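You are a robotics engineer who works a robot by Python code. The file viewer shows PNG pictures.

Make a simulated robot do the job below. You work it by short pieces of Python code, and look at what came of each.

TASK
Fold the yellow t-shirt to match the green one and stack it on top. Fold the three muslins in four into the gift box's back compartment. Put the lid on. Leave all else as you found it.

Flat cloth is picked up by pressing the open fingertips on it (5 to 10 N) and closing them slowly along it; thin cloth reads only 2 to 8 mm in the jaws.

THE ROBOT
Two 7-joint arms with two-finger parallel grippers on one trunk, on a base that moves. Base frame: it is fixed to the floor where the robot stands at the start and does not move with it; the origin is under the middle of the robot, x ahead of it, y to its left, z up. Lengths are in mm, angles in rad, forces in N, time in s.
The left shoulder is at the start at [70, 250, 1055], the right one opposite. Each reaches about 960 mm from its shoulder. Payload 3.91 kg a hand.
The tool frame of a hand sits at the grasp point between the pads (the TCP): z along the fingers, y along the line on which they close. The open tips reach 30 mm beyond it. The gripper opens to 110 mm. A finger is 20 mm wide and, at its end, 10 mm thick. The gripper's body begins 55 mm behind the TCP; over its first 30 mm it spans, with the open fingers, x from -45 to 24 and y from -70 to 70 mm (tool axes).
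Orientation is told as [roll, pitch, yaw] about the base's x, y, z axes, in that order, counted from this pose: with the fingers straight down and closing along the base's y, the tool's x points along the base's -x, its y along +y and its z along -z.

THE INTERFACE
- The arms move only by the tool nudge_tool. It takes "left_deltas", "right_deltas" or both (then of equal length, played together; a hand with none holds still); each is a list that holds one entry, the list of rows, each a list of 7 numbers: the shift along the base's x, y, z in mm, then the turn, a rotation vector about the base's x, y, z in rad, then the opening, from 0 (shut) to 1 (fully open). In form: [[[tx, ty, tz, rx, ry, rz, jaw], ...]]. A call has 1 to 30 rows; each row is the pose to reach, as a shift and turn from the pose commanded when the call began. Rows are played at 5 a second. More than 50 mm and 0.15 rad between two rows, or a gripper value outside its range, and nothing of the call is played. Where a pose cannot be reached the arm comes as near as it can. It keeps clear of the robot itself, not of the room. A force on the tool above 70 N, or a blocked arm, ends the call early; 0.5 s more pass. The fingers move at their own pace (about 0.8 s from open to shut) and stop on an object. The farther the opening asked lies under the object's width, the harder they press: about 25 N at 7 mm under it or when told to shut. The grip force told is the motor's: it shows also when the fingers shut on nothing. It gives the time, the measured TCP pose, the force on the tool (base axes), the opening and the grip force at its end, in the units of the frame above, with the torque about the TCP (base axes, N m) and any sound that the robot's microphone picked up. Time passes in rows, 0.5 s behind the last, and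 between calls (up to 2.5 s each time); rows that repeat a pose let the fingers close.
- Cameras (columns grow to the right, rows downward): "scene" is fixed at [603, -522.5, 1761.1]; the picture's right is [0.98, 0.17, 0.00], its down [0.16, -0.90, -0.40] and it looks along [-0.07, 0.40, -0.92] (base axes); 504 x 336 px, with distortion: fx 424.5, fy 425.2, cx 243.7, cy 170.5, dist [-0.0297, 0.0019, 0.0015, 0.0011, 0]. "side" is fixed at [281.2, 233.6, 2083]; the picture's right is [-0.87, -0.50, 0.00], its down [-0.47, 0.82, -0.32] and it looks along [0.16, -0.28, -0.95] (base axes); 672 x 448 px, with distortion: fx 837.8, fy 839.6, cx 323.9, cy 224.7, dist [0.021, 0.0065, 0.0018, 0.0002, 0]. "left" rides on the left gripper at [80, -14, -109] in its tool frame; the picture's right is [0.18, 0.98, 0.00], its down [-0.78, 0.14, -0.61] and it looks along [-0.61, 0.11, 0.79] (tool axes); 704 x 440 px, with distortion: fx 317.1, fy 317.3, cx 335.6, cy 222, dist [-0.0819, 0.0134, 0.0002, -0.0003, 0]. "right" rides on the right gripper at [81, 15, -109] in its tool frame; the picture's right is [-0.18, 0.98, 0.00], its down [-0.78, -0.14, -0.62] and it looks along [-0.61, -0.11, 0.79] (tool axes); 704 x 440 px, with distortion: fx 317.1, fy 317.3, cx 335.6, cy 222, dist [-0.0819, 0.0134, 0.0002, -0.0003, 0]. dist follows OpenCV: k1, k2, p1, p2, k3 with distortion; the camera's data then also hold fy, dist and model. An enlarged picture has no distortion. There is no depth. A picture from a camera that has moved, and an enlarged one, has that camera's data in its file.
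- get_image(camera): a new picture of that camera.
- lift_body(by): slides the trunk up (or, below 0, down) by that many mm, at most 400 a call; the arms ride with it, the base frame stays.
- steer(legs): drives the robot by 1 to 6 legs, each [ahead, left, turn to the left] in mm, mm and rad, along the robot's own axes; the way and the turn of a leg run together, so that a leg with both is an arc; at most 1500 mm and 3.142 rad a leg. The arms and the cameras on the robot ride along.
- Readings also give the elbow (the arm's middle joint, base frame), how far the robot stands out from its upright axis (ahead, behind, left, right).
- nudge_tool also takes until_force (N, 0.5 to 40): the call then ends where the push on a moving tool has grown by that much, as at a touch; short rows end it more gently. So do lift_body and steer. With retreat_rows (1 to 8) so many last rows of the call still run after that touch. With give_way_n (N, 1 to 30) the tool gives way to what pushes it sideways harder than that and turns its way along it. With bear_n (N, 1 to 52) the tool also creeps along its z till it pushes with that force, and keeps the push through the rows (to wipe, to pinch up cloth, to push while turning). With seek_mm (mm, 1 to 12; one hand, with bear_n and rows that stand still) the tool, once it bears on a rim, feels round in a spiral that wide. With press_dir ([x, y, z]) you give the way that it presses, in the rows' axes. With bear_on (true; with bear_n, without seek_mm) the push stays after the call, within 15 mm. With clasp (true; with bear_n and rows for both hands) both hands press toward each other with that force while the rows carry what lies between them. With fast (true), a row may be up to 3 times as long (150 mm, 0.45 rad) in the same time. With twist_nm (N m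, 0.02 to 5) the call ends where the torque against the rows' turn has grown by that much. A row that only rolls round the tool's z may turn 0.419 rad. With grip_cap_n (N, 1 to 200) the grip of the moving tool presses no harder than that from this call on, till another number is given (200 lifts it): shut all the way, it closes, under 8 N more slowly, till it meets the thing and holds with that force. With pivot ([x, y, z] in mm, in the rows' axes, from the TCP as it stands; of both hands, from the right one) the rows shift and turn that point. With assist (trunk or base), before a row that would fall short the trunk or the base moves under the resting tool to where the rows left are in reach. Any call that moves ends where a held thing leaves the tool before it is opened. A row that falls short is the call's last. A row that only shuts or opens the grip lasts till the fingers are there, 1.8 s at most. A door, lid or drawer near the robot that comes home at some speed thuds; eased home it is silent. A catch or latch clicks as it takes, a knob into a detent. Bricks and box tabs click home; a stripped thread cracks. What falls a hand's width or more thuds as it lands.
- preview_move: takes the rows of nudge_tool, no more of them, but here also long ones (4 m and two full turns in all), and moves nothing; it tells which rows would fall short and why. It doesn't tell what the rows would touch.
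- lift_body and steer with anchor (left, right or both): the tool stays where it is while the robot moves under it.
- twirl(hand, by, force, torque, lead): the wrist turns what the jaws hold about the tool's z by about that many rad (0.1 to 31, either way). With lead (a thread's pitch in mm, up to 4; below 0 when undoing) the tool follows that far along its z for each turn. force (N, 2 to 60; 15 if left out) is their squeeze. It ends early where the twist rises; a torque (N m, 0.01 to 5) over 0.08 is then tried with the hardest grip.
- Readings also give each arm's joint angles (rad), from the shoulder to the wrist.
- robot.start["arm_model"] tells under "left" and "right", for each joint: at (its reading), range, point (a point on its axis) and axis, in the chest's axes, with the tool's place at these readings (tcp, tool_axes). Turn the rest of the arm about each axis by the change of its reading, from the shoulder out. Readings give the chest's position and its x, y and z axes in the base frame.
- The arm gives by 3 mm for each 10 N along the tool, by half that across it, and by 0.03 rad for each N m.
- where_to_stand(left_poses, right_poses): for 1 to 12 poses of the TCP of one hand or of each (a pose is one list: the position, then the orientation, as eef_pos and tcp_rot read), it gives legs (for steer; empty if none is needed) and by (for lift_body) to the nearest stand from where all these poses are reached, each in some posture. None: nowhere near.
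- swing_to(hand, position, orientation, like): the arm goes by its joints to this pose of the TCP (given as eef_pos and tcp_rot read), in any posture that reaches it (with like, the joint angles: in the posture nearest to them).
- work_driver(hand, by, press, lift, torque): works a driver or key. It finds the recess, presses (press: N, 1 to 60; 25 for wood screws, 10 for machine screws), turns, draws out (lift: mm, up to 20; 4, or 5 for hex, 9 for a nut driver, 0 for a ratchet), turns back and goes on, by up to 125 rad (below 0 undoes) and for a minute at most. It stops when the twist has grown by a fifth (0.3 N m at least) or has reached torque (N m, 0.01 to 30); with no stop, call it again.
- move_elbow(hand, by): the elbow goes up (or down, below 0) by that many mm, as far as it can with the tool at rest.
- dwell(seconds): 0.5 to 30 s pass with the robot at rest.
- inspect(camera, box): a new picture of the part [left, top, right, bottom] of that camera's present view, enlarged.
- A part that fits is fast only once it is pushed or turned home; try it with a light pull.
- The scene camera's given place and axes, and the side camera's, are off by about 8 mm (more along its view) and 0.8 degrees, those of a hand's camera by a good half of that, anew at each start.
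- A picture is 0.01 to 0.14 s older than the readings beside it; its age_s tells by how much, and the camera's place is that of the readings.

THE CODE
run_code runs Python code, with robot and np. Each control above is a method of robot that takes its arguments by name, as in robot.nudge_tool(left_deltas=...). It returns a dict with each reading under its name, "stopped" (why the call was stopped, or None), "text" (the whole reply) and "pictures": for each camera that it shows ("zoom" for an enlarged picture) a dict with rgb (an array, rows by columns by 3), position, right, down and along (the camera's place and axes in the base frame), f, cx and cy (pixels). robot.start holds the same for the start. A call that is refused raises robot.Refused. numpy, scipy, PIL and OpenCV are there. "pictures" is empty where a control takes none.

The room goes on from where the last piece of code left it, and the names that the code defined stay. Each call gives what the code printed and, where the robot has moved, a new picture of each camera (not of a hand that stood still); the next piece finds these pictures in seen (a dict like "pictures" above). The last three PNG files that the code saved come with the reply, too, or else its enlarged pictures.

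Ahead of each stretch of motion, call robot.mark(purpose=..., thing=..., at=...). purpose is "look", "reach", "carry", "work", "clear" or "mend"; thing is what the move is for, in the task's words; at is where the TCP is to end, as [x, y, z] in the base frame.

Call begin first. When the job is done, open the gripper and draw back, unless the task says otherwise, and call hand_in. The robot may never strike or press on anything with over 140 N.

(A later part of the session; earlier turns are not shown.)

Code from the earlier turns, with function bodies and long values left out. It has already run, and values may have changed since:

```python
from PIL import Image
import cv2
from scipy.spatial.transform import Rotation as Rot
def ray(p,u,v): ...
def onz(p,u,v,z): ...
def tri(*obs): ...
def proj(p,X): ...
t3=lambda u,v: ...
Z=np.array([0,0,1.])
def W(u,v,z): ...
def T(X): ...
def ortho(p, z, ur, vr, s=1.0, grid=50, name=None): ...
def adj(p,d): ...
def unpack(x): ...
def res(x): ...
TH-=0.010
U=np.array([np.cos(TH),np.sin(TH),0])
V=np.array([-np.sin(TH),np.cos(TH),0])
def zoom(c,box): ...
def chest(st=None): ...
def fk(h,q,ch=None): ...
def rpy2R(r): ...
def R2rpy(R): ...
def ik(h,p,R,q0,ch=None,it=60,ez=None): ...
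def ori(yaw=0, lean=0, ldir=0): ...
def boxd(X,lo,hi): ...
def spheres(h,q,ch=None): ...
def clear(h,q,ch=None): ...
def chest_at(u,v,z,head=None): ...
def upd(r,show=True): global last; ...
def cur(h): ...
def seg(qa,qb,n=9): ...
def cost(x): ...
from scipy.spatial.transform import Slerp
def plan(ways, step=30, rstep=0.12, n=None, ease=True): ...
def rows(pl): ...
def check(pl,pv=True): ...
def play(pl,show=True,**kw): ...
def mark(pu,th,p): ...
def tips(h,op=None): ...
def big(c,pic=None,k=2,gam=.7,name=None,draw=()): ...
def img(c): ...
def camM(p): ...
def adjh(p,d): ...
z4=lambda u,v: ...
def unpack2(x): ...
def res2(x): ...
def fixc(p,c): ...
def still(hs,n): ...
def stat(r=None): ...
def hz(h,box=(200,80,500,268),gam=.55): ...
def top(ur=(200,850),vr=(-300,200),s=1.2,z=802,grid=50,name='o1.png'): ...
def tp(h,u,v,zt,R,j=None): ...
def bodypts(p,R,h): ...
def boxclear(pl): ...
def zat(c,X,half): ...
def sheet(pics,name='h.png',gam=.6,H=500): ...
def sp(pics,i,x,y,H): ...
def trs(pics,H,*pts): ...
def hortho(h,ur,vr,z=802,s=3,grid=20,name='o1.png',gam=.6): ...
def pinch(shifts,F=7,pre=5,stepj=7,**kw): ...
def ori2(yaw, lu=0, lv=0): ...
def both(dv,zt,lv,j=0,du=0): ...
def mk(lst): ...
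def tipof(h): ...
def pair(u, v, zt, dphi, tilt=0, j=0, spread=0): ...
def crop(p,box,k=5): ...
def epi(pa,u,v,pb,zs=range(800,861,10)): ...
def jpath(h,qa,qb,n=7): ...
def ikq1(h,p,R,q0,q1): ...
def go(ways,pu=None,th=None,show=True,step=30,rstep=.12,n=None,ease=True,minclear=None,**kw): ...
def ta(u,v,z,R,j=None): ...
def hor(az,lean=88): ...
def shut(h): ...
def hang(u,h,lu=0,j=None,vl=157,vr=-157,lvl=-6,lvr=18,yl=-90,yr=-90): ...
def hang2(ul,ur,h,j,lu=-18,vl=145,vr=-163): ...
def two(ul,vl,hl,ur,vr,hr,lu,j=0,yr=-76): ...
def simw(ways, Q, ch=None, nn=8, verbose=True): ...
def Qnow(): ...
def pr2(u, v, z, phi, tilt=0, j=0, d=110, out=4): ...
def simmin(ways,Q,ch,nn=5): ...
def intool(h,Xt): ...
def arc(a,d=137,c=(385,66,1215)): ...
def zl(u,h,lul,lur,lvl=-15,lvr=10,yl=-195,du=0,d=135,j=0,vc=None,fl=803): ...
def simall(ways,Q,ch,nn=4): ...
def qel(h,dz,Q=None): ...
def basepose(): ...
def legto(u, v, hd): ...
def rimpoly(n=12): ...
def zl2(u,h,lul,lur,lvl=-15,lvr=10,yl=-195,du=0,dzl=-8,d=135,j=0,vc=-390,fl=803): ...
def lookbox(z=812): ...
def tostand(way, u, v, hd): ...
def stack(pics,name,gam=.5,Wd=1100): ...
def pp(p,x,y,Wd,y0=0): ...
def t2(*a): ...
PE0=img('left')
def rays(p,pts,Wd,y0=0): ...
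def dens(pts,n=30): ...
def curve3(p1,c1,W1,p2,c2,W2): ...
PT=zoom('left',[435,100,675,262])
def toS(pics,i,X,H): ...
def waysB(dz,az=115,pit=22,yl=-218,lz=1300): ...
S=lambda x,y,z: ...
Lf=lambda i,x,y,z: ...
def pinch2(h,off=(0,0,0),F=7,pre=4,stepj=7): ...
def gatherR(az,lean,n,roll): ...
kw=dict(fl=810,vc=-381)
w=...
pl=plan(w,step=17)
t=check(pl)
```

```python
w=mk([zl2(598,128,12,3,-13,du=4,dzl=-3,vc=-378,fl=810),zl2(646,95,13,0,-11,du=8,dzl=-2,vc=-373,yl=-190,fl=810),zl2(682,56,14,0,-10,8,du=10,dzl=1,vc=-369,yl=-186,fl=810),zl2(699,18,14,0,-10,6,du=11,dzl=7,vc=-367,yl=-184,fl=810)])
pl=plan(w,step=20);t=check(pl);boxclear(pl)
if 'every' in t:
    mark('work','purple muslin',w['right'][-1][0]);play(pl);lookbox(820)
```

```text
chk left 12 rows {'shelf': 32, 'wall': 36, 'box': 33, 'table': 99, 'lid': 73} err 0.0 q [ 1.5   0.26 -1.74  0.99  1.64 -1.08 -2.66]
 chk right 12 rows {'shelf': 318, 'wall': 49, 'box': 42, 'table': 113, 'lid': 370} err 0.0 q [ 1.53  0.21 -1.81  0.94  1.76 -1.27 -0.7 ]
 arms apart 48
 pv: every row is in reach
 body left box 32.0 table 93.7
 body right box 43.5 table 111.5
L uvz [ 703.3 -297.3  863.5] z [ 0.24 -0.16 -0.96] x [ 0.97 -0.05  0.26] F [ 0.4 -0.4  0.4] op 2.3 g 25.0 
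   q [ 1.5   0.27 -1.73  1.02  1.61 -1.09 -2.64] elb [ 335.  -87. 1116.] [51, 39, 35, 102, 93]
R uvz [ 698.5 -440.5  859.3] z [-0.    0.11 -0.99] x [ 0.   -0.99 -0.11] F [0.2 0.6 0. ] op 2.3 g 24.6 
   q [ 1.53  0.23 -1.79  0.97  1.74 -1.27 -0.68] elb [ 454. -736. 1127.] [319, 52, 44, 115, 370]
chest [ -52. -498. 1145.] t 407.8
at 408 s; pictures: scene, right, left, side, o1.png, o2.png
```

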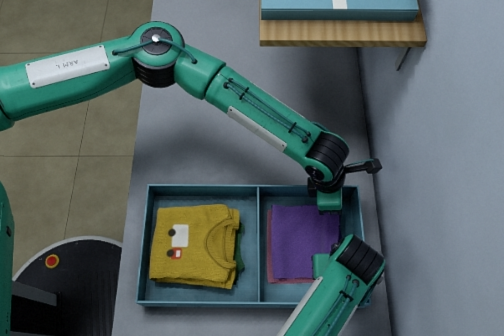

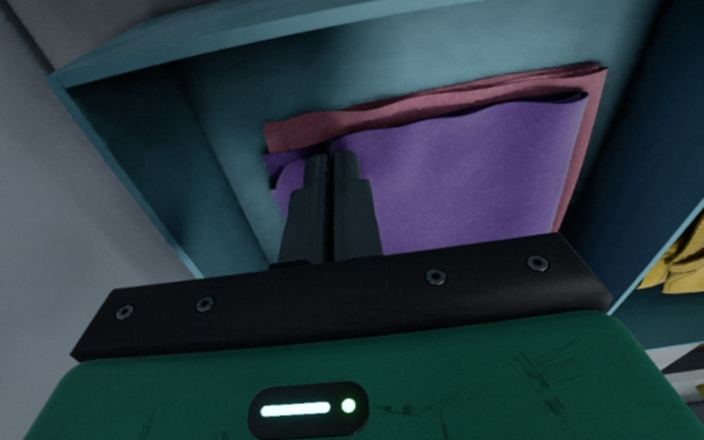

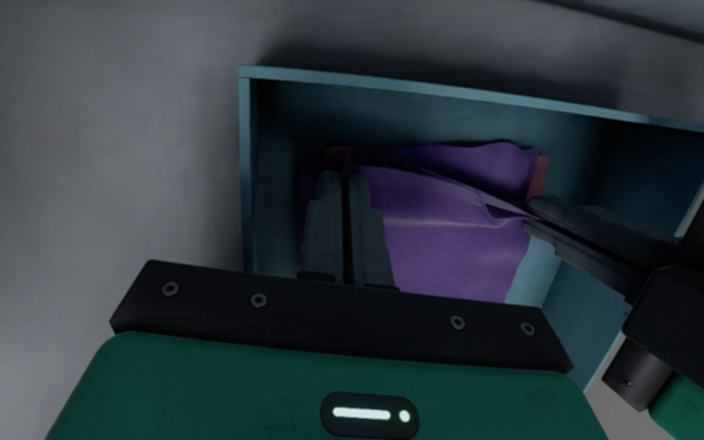

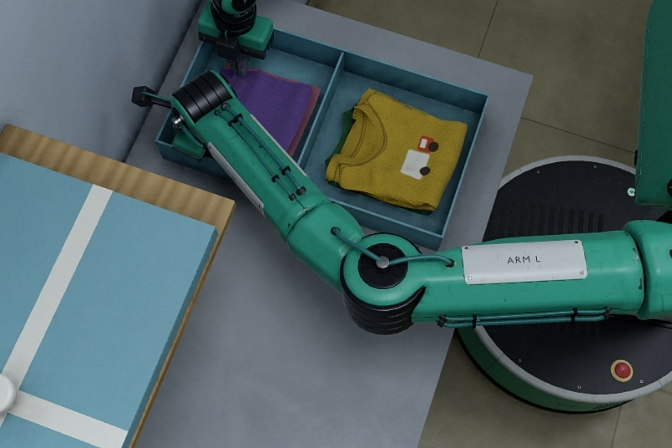

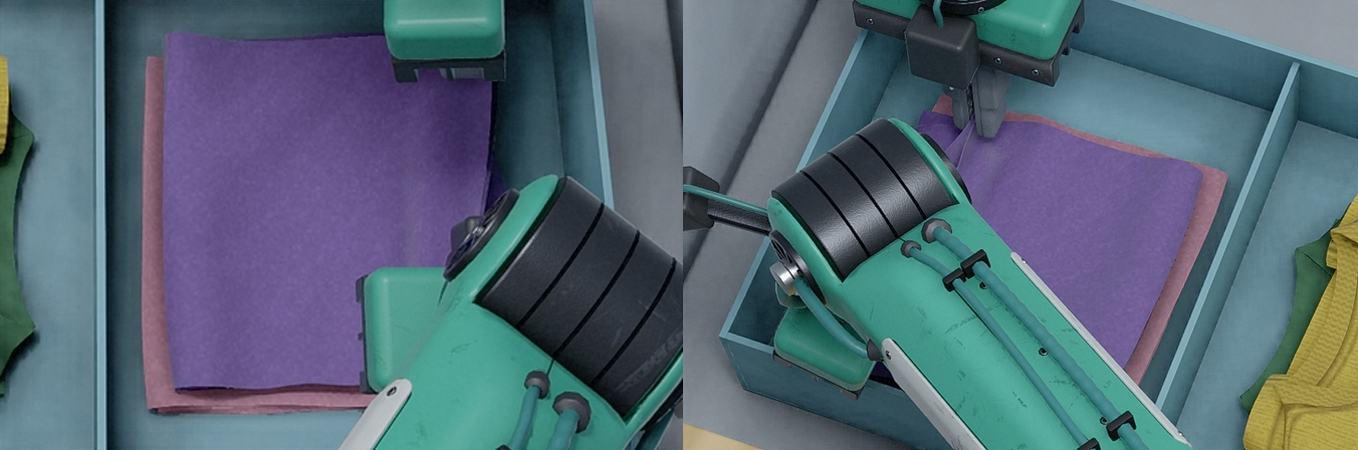

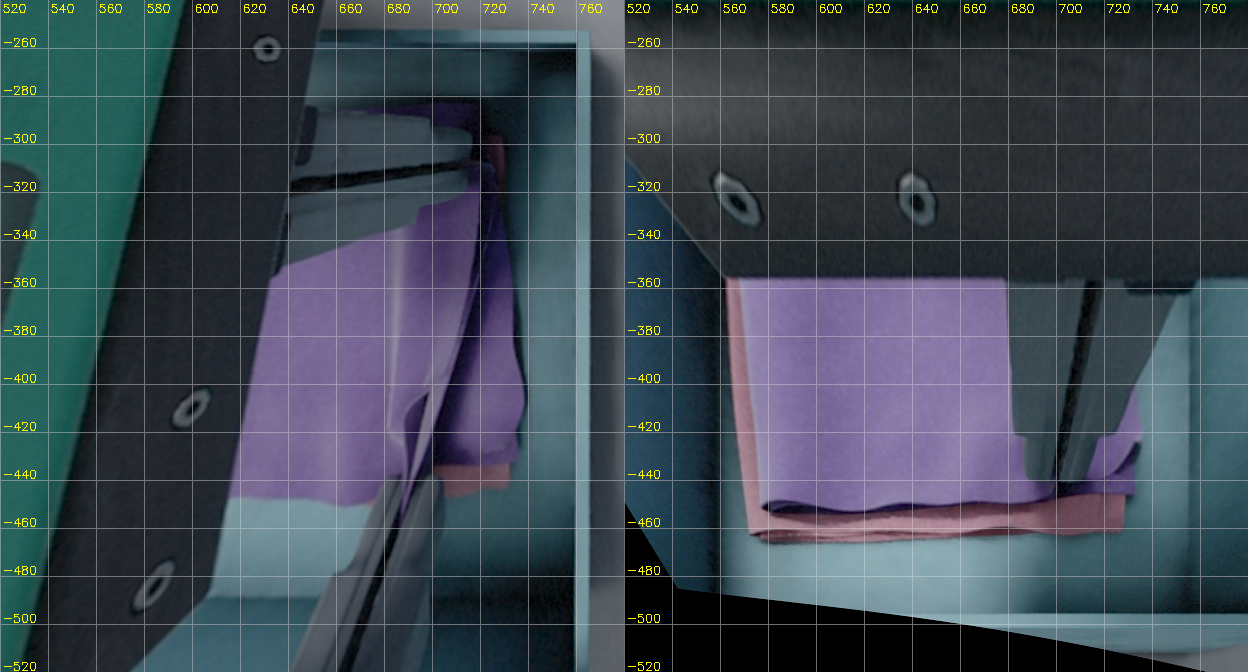

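```python
def releasebox(th):
    pR,RR=cur('right');pL,RL=cur('left')
    pl={'left':[(pL,RL,16),(pL,RL,30),(pL+V*3,RL,36),(pL+V*5+Z*6,RL,36),(pL+V*5+Z*25,RL,36),(pL+V*2+Z*52-U*6,RL,36),(pL-V*3+Z*78-U*22,RL,36),(pL-V*6+Z*90-U*42,RL,36)],
    'right':[(pR,RR,16),(pR,RR,30),(pR+U*4,RR,40),(pR+U*8+Z*6,RR,42),(pR+U*10+Z*25,RR,42),(pR+U*7+Z*52-V*3,RR,42),(pR-U*8+Z*78-V*8,RR,42),(pR-U*28+Z*90-V*11,RR,42)]}
    t=check(pl)
    if 'every' in t:
        mark('clear',th,pl['right'][-1][0]);play(pl)
releasebox('purple muslin');lookbox(822)
```

```text
chk left 8 rows {'shelf': 28, 'wall': 36, 'box': 33, 'table': 100, 'lid': 69} err 0.0 q [ 1.64  0.37 -1.71  1.26  1.63 -1.18 -2.5 ]
 chk right 8 rows {'shelf': 311, 'wall': 39, 'box': 41, 'table': 112, 'lid': 361} err 0.0 q [ 1.66  0.32 -1.76  1.16  1.78 -1.37 -0.59]
 arms apart 47
 pv: every row is in reach
L uvz [ 660.5 -302.9  953.4] z [ 0.24 -0.16 -0.96] x [ 0.97 -0.05  0.25] F [ 0.4 -0.2  0. ] op 36.1 g 0.1 
   q [ 1.65  0.38 -1.73  1.27  1.64 -1.17 -2.5 ] elb [ 316.  -48. 1174.] [31, 82, 122, 193, 70]
R uvz [ 670.7 -451.4  950.3] z [-0.    0.11 -0.99] x [ 0.   -0.99 -0.11] F [-0.1  0.2 -0.1] op 43.3 g 0.2 
   q [ 1.68  0.32 -1.77  1.17  1.79 -1.36 -0.58] elb [ 451. -773. 1182.] [316, 80, 136, 207, 364]
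chest [ -53. -499. 1146.] t 410.9
at 411 s; pictures: scene, right, left, side, o1.png, o2.png
```

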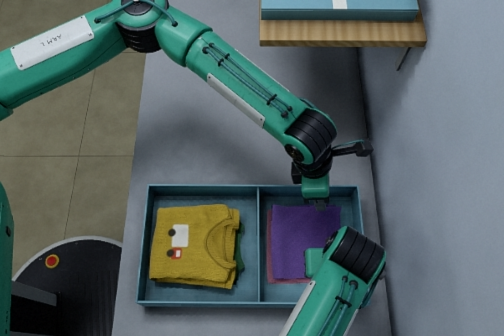

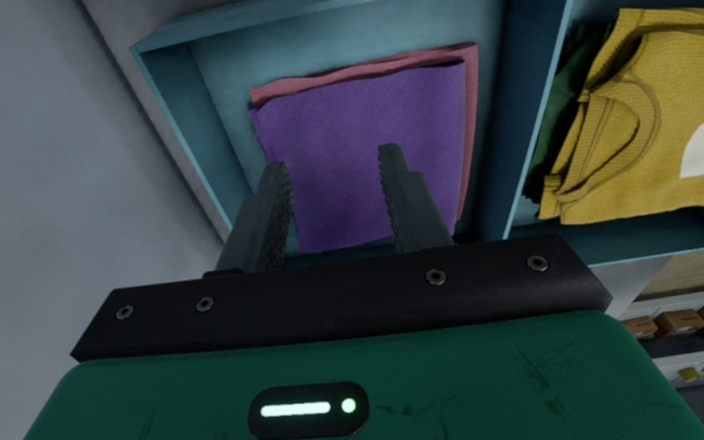

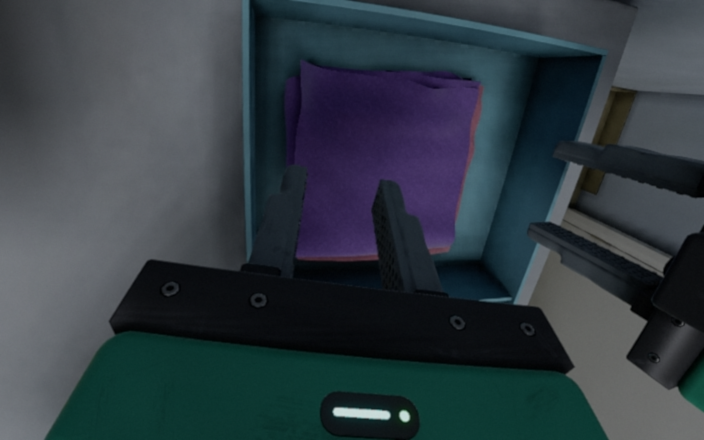

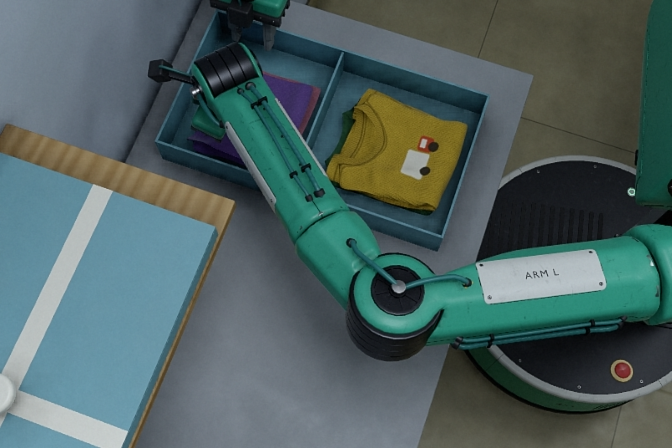

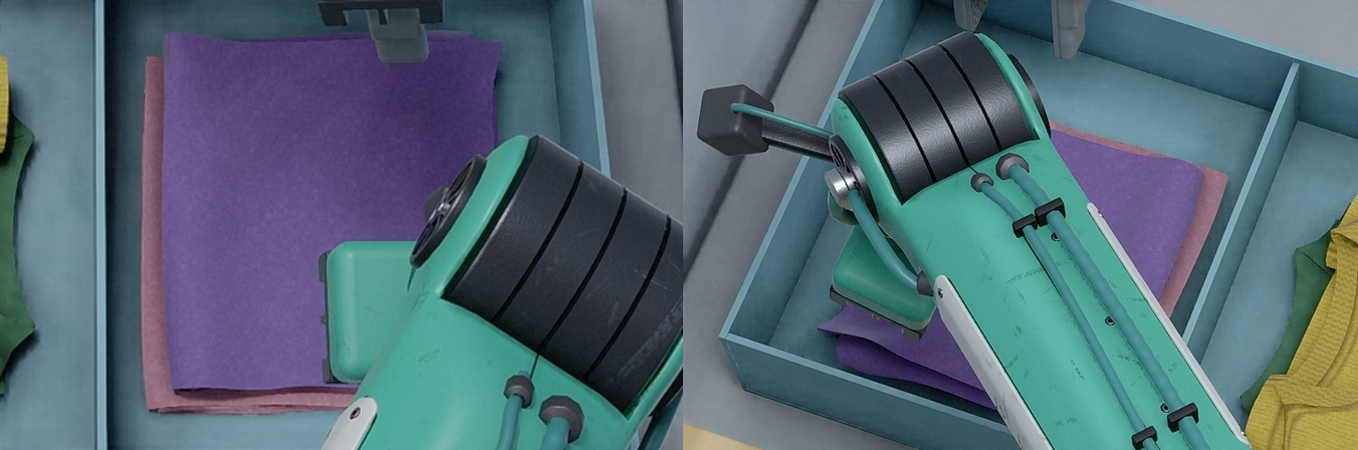

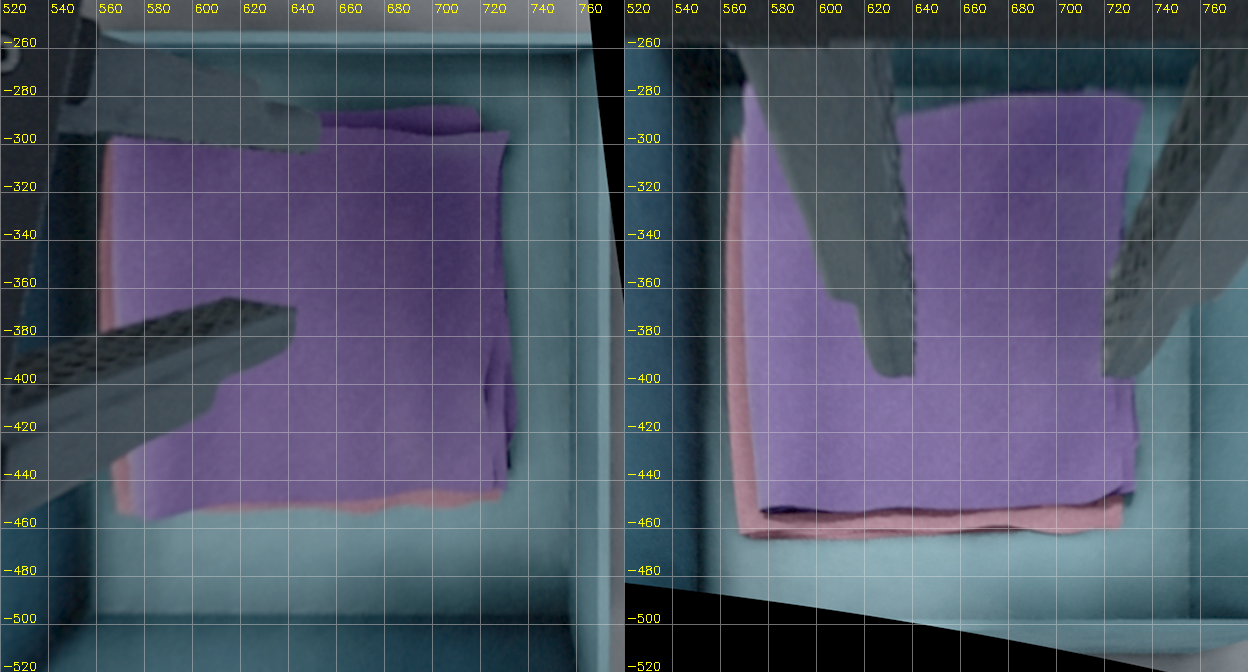

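```python
ST=(-55,-50,0)
Lw=tostand(ta(470,400,950,ori(5,36,20),44),*ST);Rw=tostand(ta(410,-90,1020,ori(68,52,68),44),*ST)
print(T(Lw[0]),T(Rw[0]))
w={'left':[ta(550,-280,955,ori2(-150,14,-5),40),ta(430,-140,960,ori2(-70,24,6),44),Lw],'right':[ta(580,-460,965,ori(85,12,70),44),ta(485,-465,1000,ori(80,34,75),44),Rw]}
pl=plan(w,step=42,rstep=.14);t=check(pl);boxclear(pl)
Q=simw(w,Qnow(),verbose=False)
for h in Q: print(h,clear(h,Q[h],chest_at(ST[0]-7,ST[1],1145)))
```

```text
[370.03  27.63 974.27] [ 407.36 -479.59 1038.47]
 chk left 28 rows {'shelf': 32, 'wall': 93, 'box': 123, 'table': 191, 'lid': 71} err 0.0 q [ 1.74  1.48 -1.8   2.24  0.96 -1.26  0.96]
 chk right 28 rows {'shelf': 318, 'wall': 88, 'box': 137, 'table': 208, 'lid': 366} err 0.0 q [ 1.66  0.94 -1.63  2.34  1.34 -0.66  0.35]
 arms apart 55
 pv: left hand would fall short: row 26, 27, 28 (row 26: joint 7 at its end (1 is at the shoulder); short by 9.0 mm and 2.793 rad; another posture of the arm reaches the last pose; with assist the robot looks for a place from which the rows are in reach)
 body left box 123.4 table 187.9
 body right box 139.1 table 207.1
left {'shelf': 117, 'wall': 358, 'box': 526, 'table': 191, 'lid': 133}
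right {'shelf': 101, 'wall': 365, 'box': 146, 'table': 216, 'lid': 142}
at 411 s; pictures: scene, side
```

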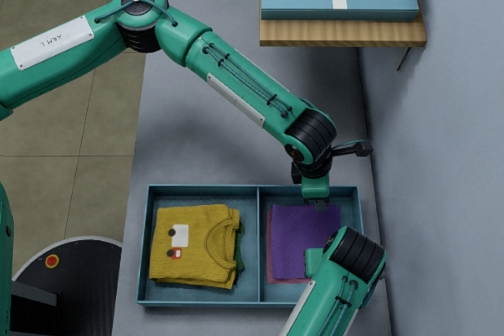

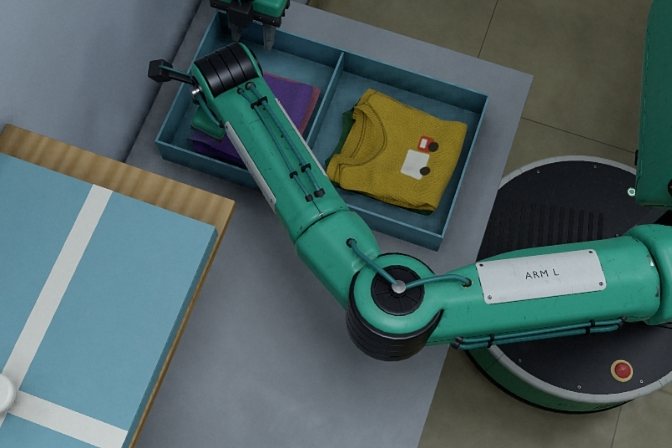

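```python
def crop(p,box,k,gam=.42):
    x0,y0,x1,y1=box;a=p['rgb'][y0:y1,x0:x1];return cv2.resize((255*(a/255.)**gam).astype('uint8'),None,fx=k,fy=k,interpolation=cv2.INTER_CUBIC)
Image.fromarray(crop(PE0,(550,0,704,115),7)).save('o1.png')
im=ortho(PT,803,(500,800),(410,680),3.4,20);Image.fromarray((255*(im/255.)**.45).astype('uint8')).save('o2.png')
for n,(x,y) in dict(C1=(272,85),curl=(645,170),C2=(970,265),e1=(720,340),e2=(665,365),loop=(635,498),turn=(620,318),wall=(450,358)).items():
    print(n,[T(onz(*pp(PT,x,y,1200),z)).round() for z in(802,820,840)])
```

```text
C1 [array([547., 472., 802.]), array([524., 468., 820.]), array([499., 464., 840.])]
curl [array([592., 535., 802.]), array([565., 524., 820.]), array([534., 512., 840.])]
C2 [array([647., 601., 802.]), array([613., 582., 820.]), array([575., 562., 840.])]
e1 [array([663., 565., 802.]), array([627., 551., 820.]), array([588., 535., 840.])]
e2 [array([671., 558., 802.]), array([635., 544., 820.]), array([594., 529., 840.])]
loop [array([748., 571., 802.]), array([703., 556., 820.]), array([653., 539., 840.])]
turn [array([646., 543., 802.]), array([612., 531., 820.]), array([575., 518., 840.])]
wall [array([652., 513., 802.]), array([618., 505., 820.]), array([580., 495., 840.])]
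at 411 s; pictures: o1.png, o2.png
```

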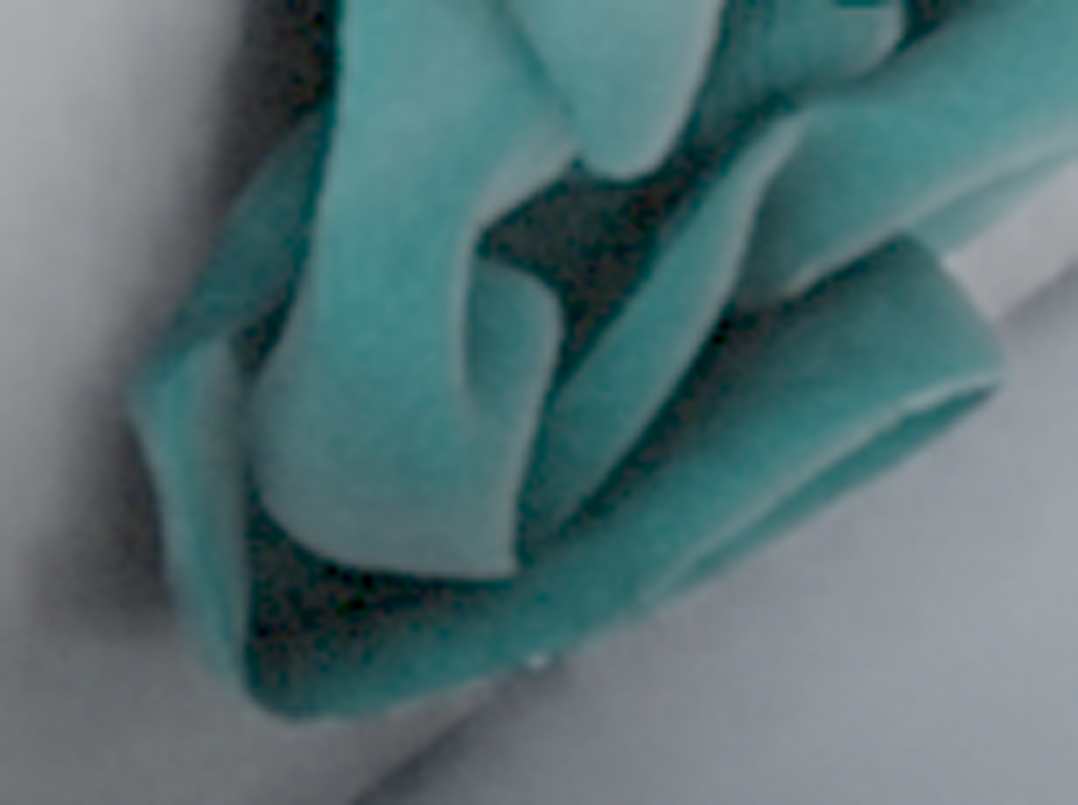

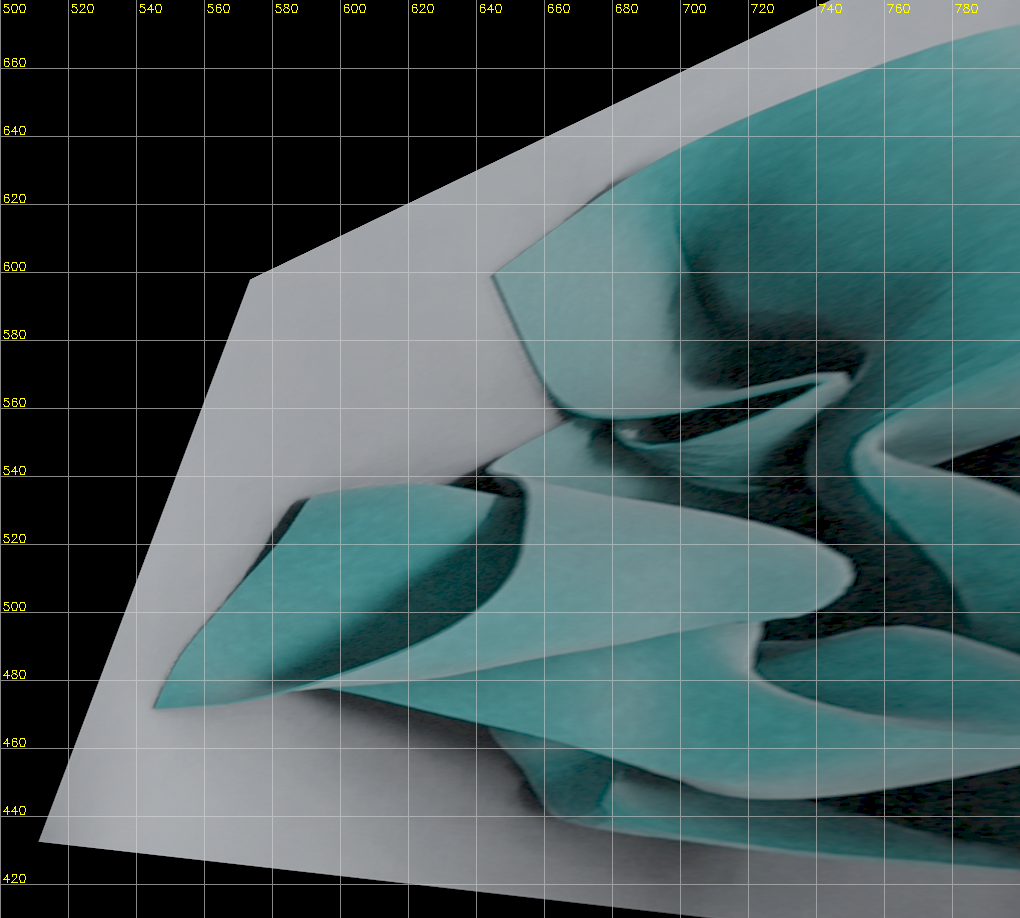

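```python
ST=(-55,0,0)
Lw=tostand(ta(490,500,935,ori(-52,24,0),44),*ST);Rw=tostand(ta(410,-60,1020,ori(68,52,68),44),*ST)
print(T(Lw[0]),T(Rw[0]))
w={'left':[ta(550,-280,955,ori2(-160,14,-5),40),ta(440,-130,955,ori2(-100,20,2),44),Lw],'right':[ta(580,-460,965,ori(85,12,70),44),ta(490,-475,1000,ori(80,34,75),44),Rw]}
pl=plan(w,step=42,rstep=.135);t=check(pl);boxclear(pl)
Q=simw(w,Qnow(),verbose=False)
for a in(.33,.66,1):
    print([clear(h,Q[h],chest_at(-62,-497+a*497,1145,TH+np.radians(10*(1-a)))) for h in Q])
```

```text
[384.18  87.06 962.41] [ 410.88 -499.27 1038.47]
 chk left 21 rows {'shelf': 33, 'wall': 98, 'box': 125, 'table': 191, 'lid': 72} err 0.0 q [ 1.81  1.49 -1.85  1.96  1.37 -1.15 -0.4 ]
 chk right 21 rows {'shelf': 319, 'wall': 92, 'box': 139, 'table': 210, 'lid': 367} err 0.0 q [ 1.66  1.   -1.64  2.35  1.4  -0.65  0.26]
 arms apart 56
 pv: every row is in reach
 body left box 125.3 table 183.6
 body right box 140.8 table 208.8
[{'shelf': 116, 'wall': 362, 'box': 374, 'table': 191, 'lid': 137}, {'shelf': 300, 'wall': 352, 'box': 145, 'table': 216, 'lid': 350}]
[{'shelf': 98, 'wall': 329, 'box': 451, 'table': 191, 'lid': 115}, {'shelf': 177, 'wall': 357, 'box': 145, 'table': 216, 'lid': 226}]
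[{'shelf': 78, 'wall': 298, 'box': 565, 'table': 191, 'lid': 100}, {'shelf': 89, 'wall': 365, 'box': 151, 'table': 216, 'lid': 124}]
at 411 s; pictures: scene, side
```

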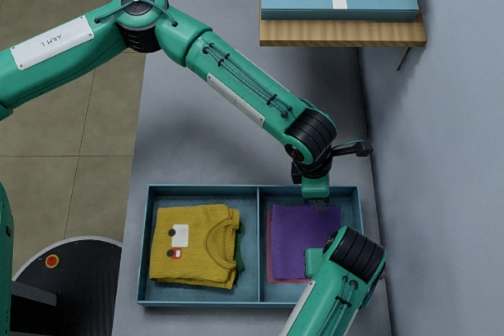

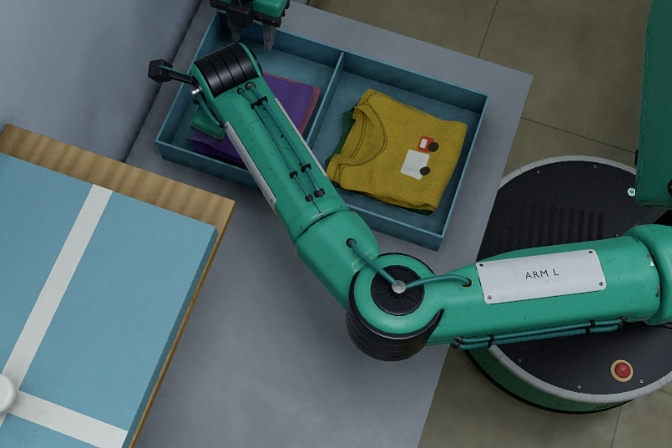

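```python
mark('clear','purple muslin',Lw[0]);r=play(pl,show=False)
if not r['stopped']:
    mark('reach','teal muslin',W(478,500,962))
    r=upd(robot.steer(legs=[legto(*ST)]));print(basepose())
    PT2=zat('left',W(635,535,820),95);stack([PT2],'o1.png',Wd=1200,gam=.42)
    PT3=zat('right',W(635,535,820),60);stack([PT3],'o2.png',Wd=1000,gam=.42)
```

```text
L uvz [482.7 502.4 962.7] z [ 0.41  0.   -0.91] x [-0.56  0.79 -0.25] F [0.4 0.1 0.4] op 42.2 g 0.1 
   q [ 1.74  1.5  -1.77  1.97  1.37 -1.17 -0.39] elb [  63.  652. 1148.] [76, 297, 565, 194, 98]
R uvz [ 405.   -78.6 1037.4] z [ 0.3   0.73 -0.62] x [-0.24 -0.57 -0.79] F [-0.9  0.2 -0.2] op 43.3 g 0.1 
   q [ 1.68  1.   -1.65  2.35  1.41 -0.65  0.27] elb [ 242. -572. 1168.] [89, 365, 153, 218, 123]
chest [ -54.    5. 1143.] t 419.3
(array([ -53.55,    5.31, 1142.9 ]), np.float64(-0.12414314195915427))
at 419 s; pictures: scene, right, left, side, o1.png, o2.png
```

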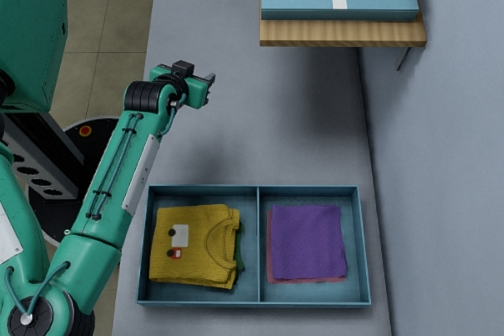

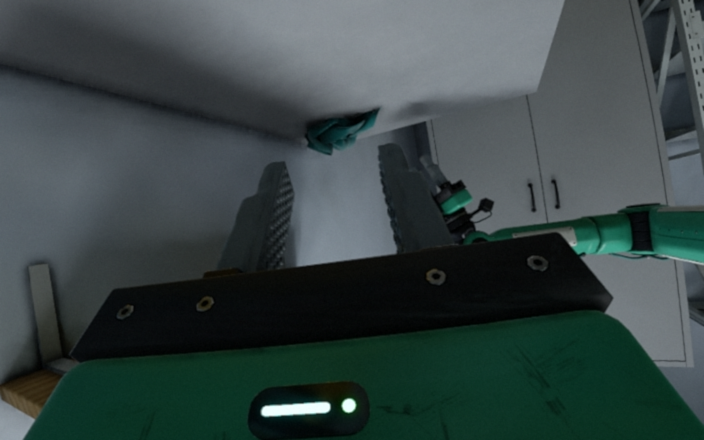

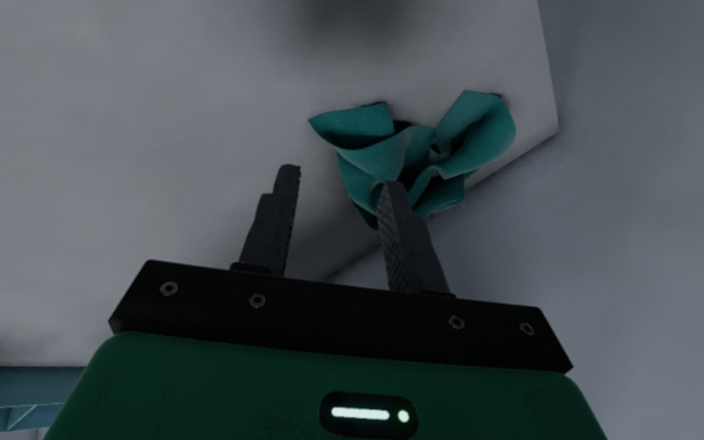

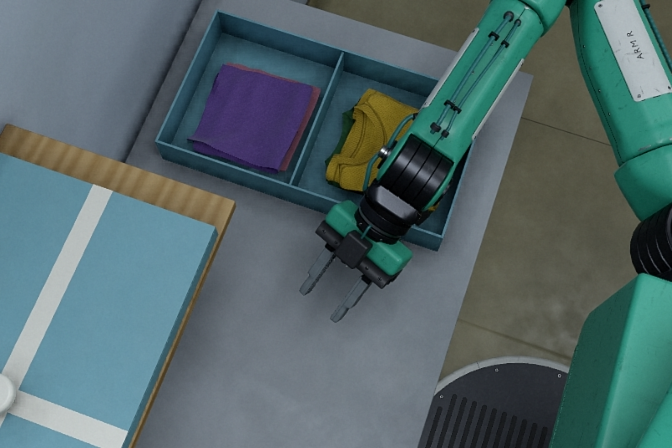

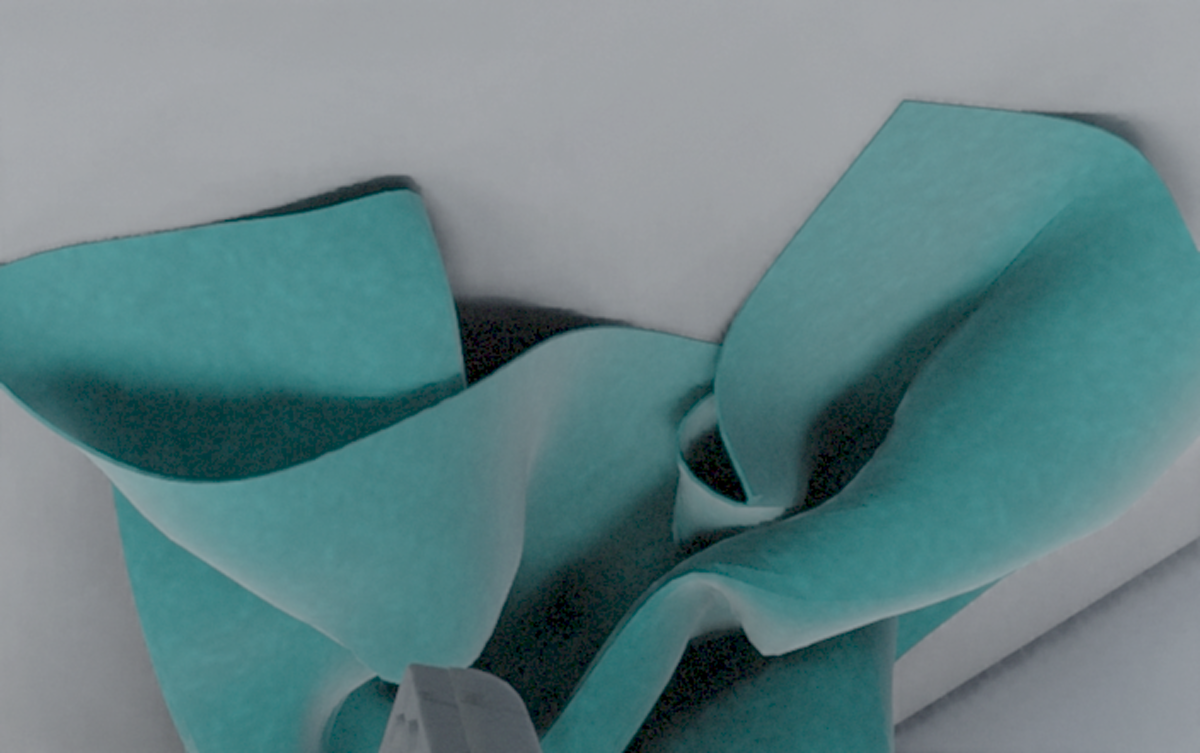

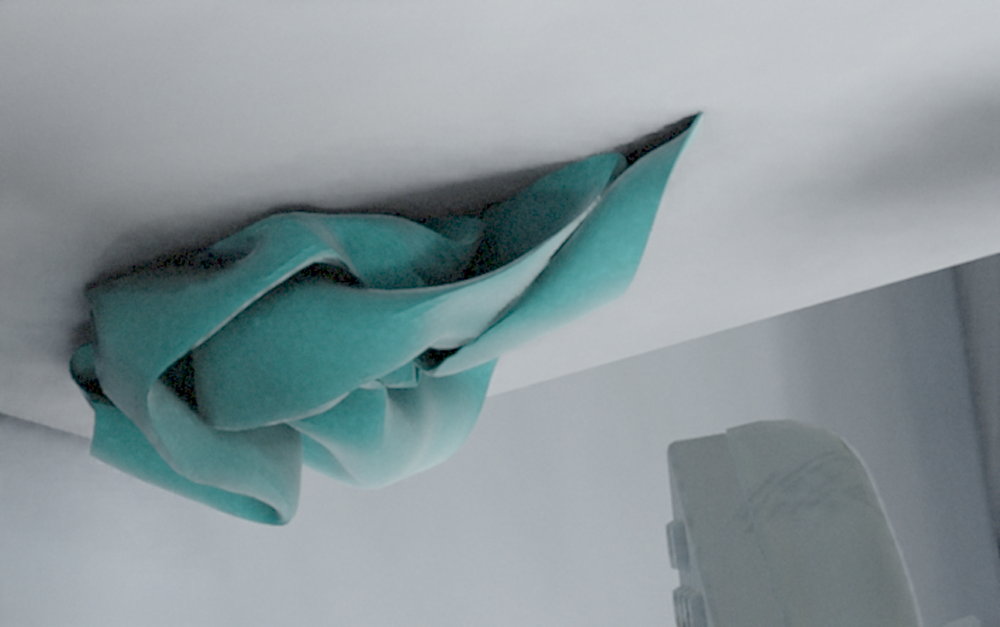

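```python
PT4=zoom('left',[298,80,478,192]);stack([PT4],'o1.png',Wd=1200,gam=.42)
PT5=zoom('left',[405,110,475,154]);stack([PT5],'o2.png',Wd=900,gam=.35)
```

```text
at 419 s; pictures: o1.png, o2.png
```

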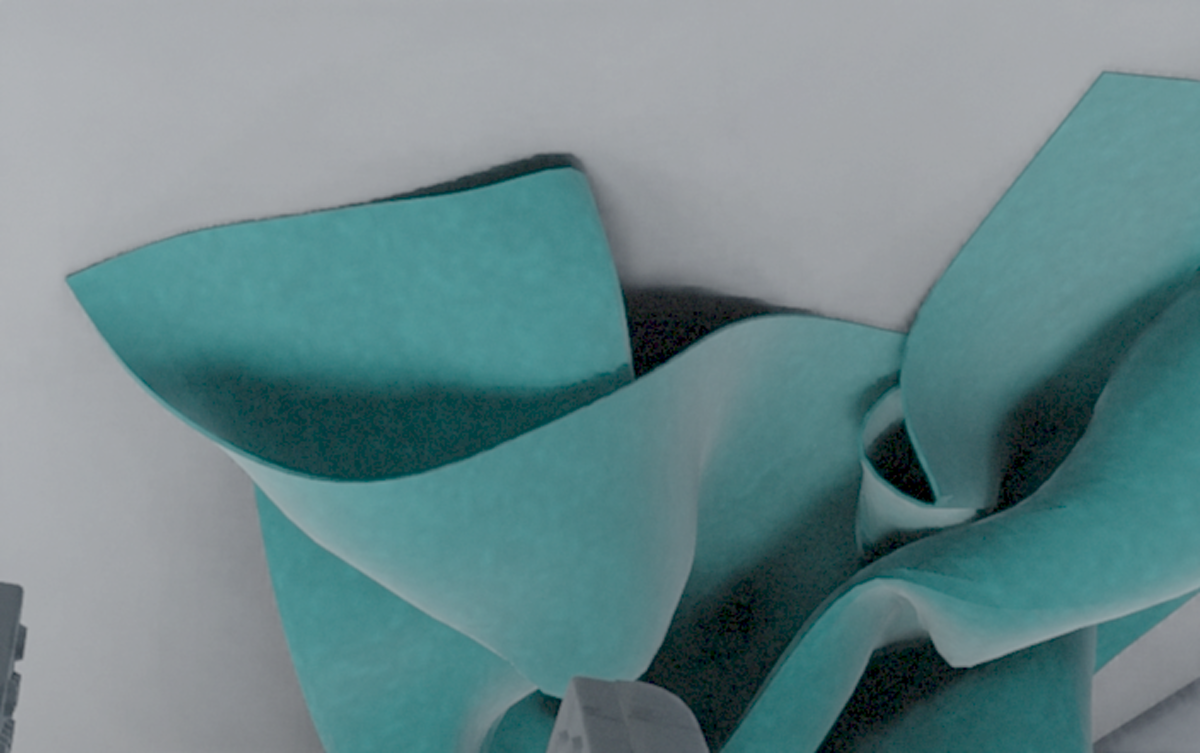

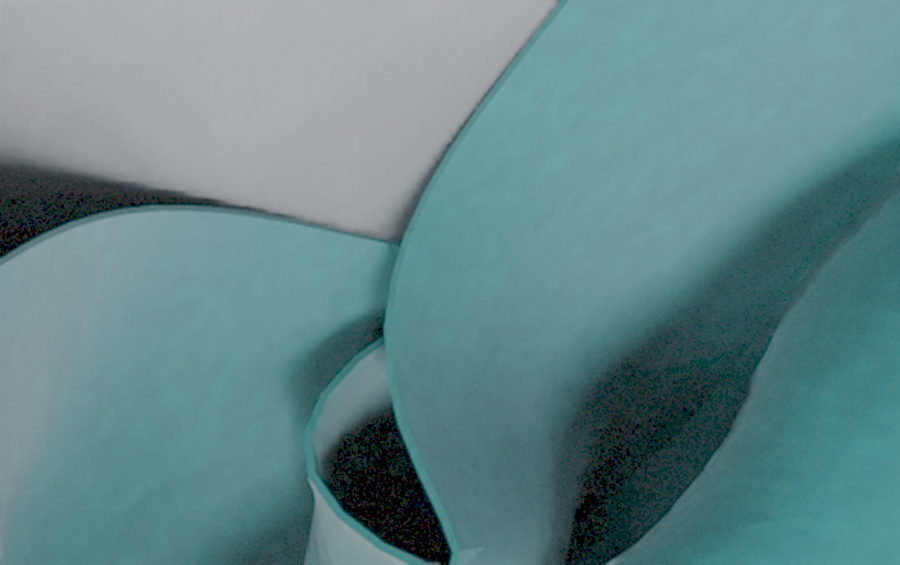

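```python
c4=[(67,277),(110,345),(160,402),(225,446),(290,473),(360,482),(440,468),(520,436),(600,399),(660,366),(715,333),(760,316),(800,315),(850,322),(902,332)]
cT=[(272,85),(274,150),(283,200),(305,255),(345,310),(400,346),(455,359),(510,357),(560,351),(590,338),(612,319),(625,318),(640,333),(666,360)]
o=curve3(PT4,c4,1200,PT,cT,1200);s=0
for i,(X,e) in enumerate(o):
    if i: s+=np.linalg.norm(X-o[i-1][0])
    print(c4[i],X.round(1),round(e,2),round(s),T(onz(*pp(PT4,*c4[i],1200),801.5)).round())
print('C1',t2(pp(PT4,67,277,1200),pp(PT,272,85,1200)),t2(pp(PT4,67,277,1200),pp(PT3,702,113,1000)))
print('C2',t2(pp(PT4,1103,71,1200),pp(PT,970,265,1200)))
print('loop apex',t2(pp(PT4,940,505,1200),pp(PT,635,498,1200)),'loop side',t2(pp(PT4,862,440,1200),pp(PT,594,430,1200)))
print('cone apex',t2(pp(PT4,590,690,1200),pp(PT,385,533,1200)))
print(T(PT4['position']),T(PT['position']))
c5=[(1103,71),(1040,147),(975,230),(925,295),(903,350),(903,410),(920,460),(940,505)]
cT2=[(970,265),(870,293),(760,328),(700,348),(660,378),(642,420),(640,470),(635,498)]
o2=curve3(PT4,c5,1200,PT,cT2,1200);s=0
for i,(X,e) in enumerate(o2):
    if i: s+=np.linalg.norm(X-o2[i-1][0])
    print(c5[i],X.round(1),round(e,2),round(s))
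```

```text
(67, 277) [547.5 472.5 801.1] 0.19 0 [547. 473. 802.]
(110, 345) [554.3 471.7 809.8] 0.04 11 [561. 469. 802.]
(160, 402) [514.2 494.5 873.5] 0.01 90 [575. 466. 802.]
(225, 446) [568.2 476.3 825.5] 0.01 164 [590. 467. 802.]
(290, 473) [574.3 481.3 831.4] 0.0 174 [603. 470. 802.]
(360, 482) [579.7 488.2 836. ] 0.14 184 [615. 476. 802.]
(440, 468) [587.5 497.1 836. ] 0.03 196 [624. 487. 802.]
(520, 436) [595.5 507.2 833.2] 0.01 209 [630. 499. 802.]
(600, 399) [603.9 517.9 829.3] 0.0 223 [634. 512. 802.]
(660, 366) [613.3 526.1 822.8] 0.01 237 [637. 523. 802.]
(715, 333) [615.  534.8 822.8] 0.02 246 [639. 533. 802.]
(760, 316) [632.7 540.  809.9] 0.0 269 [642. 539. 802.]
(800, 315) [649.5 544.1 800.1] 0.05 288 [648. 544. 802.]
(850, 322) [654.3 549.6 803.6] 0.0 297 [657. 549. 802.]
(902, 332) [694.3 554.6 779.4] 0.0 344 [667. 555. 802.]
C1 (array([547.6, 472.4, 801.1]), [0.1, 0.1]) (array([546.4, 472.8, 801.6]), [0.6, 0.6])
C2 (array([641.9, 597.8, 804.6]), [0.0, 0.0])
loop apex (array([669.6, 544.7, 833.1]), [0.3, 0.3]) loop side (array([665.2, 540.2, 817.3]), [1.0, 1.0])
cone apex (array([632.8, 490.1, 849.3]), [0.1, 0.1])
[ 378.25  557.92 1035.11] [345.71 437.41 962.32]
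(1103, 71) [642.  597.8 804.6] 0.02 0
(1040, 147) [647.6 585.8 804.1] 0.01 13
(975, 230) [653.6 572.1 804.5] 0.02 28
(925, 295) [658.5 560.9 805. ] 0.07 40
(903, 350) [662.4 553.6 808.4] 0.08 49
(903, 410) [664.5 548.4 816.7] 0.02 59
(920, 460) [665.9 546.3 825.9] 0.05 69
(940, 505) [669.8 544.9 832.7] 0.09 77
at 419 s; pictures: none, as the robot has not moved
```

```python
Mt=np.array([661,551.5]);es=np.array([np.cos(np.radians(27)),np.sin(np.radians(27))]);ni=np.array([es[1],-es[0]])
def em(s,i): return Mt+es*s+ni*i
Rg=ori(-63,6,27)
c0=em(-21,13)
w={'left':[tp('left',560,520,85,ori(-57,16,12),24),tp('left',*(c0-es*3+ni*-4),50,ori(-63,8,27),13),tp('left',*(c0-es*1),24,Rg,13)]}
pl=plan(w,step=30);t=check(pl)
simw({'left':w['left']+[tp('left',*em(1,13),2,ori(-63,0,0),56)],'right':[(*cur('right'),44)]*4},Qnow());
```

```text
chk left 8 rows {'shelf': 12, 'wall': 103, 'box': 565, 'table': 102, 'lid': 61} err 0.0 q [ 1.55  0.92 -1.83  1.11  1.62 -1.23 -0.91]
 arms apart 359
 pv: every row is in reach
0 l [13, 211, 565, 151, 59] e 0 elb [ 155.  629. 1153.] q [ 1.67  1.26 -1.82  1.65  1.42 -1.19 -0.56] apart 359
0 r [87, 361, 151, 216, 122] e 0 elb [ 242. -572. 1167.] q [ 1.68  1.   -1.66  2.34  1.42 -0.65  0.25] apart 359
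1 l [12, 110, 565, 126, 60] e 0 elb [ 258.  572. 1144.] q [ 1.59  0.96 -1.83  1.18  1.58 -1.25 -0.87] apart 359
1 r [87, 361, 151, 216, 122] e 0 elb [ 242. -572. 1167.] q [ 1.68  1.   -1.66  2.34  1.42 -0.65  0.25] apart 359
2 l [19, 103, 565, 102, 81] e 0 elb [ 270.  562. 1133.] q [ 1.55  0.92 -1.83  1.11  1.62 -1.24 -0.91] apart 359
2 r [87, 361, 151, 216, 122] e 0 elb [ 242. -572. 1167.] q [ 1.68  1.   -1.66  2.34  1.42 -0.65  0.25] apart 359
3 l [34, 73, 565, 86, 94] e 0 elb [ 309.  523. 1112.] q [ 1.48  0.78 -1.8   0.8   1.73 -1.32 -1.09] apart 359
3 r [87, 361, 151, 216, 122] e 0 elb [ 242. -572. 1167.] q [ 1.68  1.   -1.66  2.34  1.42 -0.65  0.25] apart 359
at 419 s; pictures: scene, side
```

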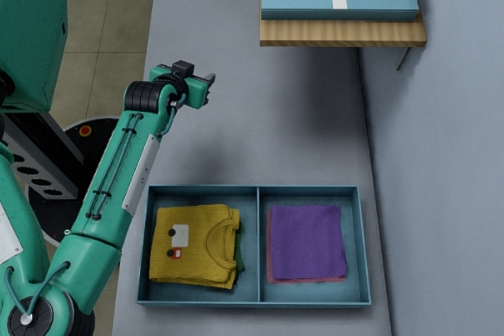

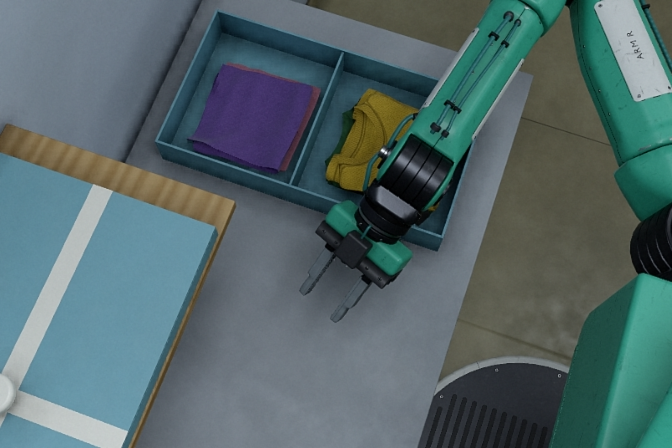

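```python
w={'left':[tp('left',535,555,62,ori(-57,22,14),24),tp('left',612,556,40,ori(-62,12,25),13),tp('left',*(c0-es*1),22,Rg,13)]}
for dz in(0,-90):
    Qx=dict(Qnow());Qx['left']=qel('left',dz,Qnow())[0]
    print(dz,Qx['left'].round(2))
    Qq=dict(Qx)
    for k,wy in enumerate(w['left']+[tp('left',*em(1,13),2,ori(-63,0,0),56)]):
        p0,R0=fk('left',Qq['left'])[:2];m=1e9
        for a in np.linspace(0,1,7)[1:]:
            Qq['left'],e=ik('left',p0+(wy[0]-p0)*a,Slerp([0,1],Rot.from_matrix([R0,wy[1]]))(a).as_matrix(),Qq['left']);m=min(m,clear('left',Qq['left'])['shelf'])
        print('  ',k,m,round(e),T(fk('left',Qq['left'])[2][3]).round(),Qq['left'].round(2))
```

```text
0 [ 1.74  1.5  -1.77  1.97  1.37 -1.17 -0.39]
   0 60 0 [ 110.  644. 1145.] [ 1.64  1.38 -1.85  1.74  1.3  -1.05 -0.54]
   1 36 0 [ 217.  600. 1144.] [ 1.6   1.09 -1.86  1.33  1.51 -1.16 -0.8 ]
   2 34 0 [ 271.  562. 1133.] [ 1.55  0.92 -1.84  1.11  1.62 -1.23 -0.91]
   3 36 0 [ 309.  523. 1113.] [ 1.48  0.78 -1.81  0.8   1.74 -1.31 -1.09]
-90 [ 0.37  1.33 -0.23  1.97  1.24 -1.41 -0.46]
   0 60 0 [  99.  624. 1013.] [ 0.46  1.19 -0.38  1.74  1.05 -1.4  -0.7 ]
   1 43 0 [208. 567. 985.] [ 0.82  0.92 -0.57  1.33  0.95 -1.61 -0.97]
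   2 51 0 [261. 527. 985.] [ 0.94  0.78 -0.63  1.11  0.92 -1.66 -1.04]
   3 66 0 [ 301.  495. 1001.] [ 1.06  0.67 -0.67  0.8   0.9  -1.66 -1.18]
at 419 s; pictures: none, as the robot has not moved
```

```python
r=go(w,'reach','teal muslin',step=28)
PU=zoom('left',[220,60,500,235]);stack([PU],'o1.png',Wd=1100,gam=.36)
hortho('left',(600,720),(490,610),803,6,10,name='o2.png',gam=.36);
```

```text
chk left 10 rows {'shelf': 34, 'wall': 103, 'box': 565, 'table': 100, 'lid': 93} err 0.0 q [ 1.56  0.92 -1.85  1.11  1.63 -1.23 -0.91]
 arms apart 359
 pv: every row is in reach
L uvz [644.4 529.5 852. ] z [ 0.1   0.04 -0.99] x [-0.45  0.89 -0.  ] F [0.8 0.3 0.2] op 12.2 g 0.0 
   q [ 1.54  0.94 -1.81  1.13  1.6  -1.24 -0.9 ] elb [ 266.  566. 1132.] [34, 107, 567, 103, 94]
R uvz [ 404.6  -77.  1037.8] z [ 0.3   0.73 -0.62] x [-0.24 -0.57 -0.78] F [-0.9  0.5  0. ] op 43.3 g 0.1 
   q [ 1.68  1.   -1.65  2.36  1.4  -0.65  0.27] elb [ 242. -572. 1169.] [89, 366, 155, 219, 122]
chest [ -53.    6. 1144.] t 421.8
at 422 s; pictures: scene, left, side, o1.png, o2.png
```

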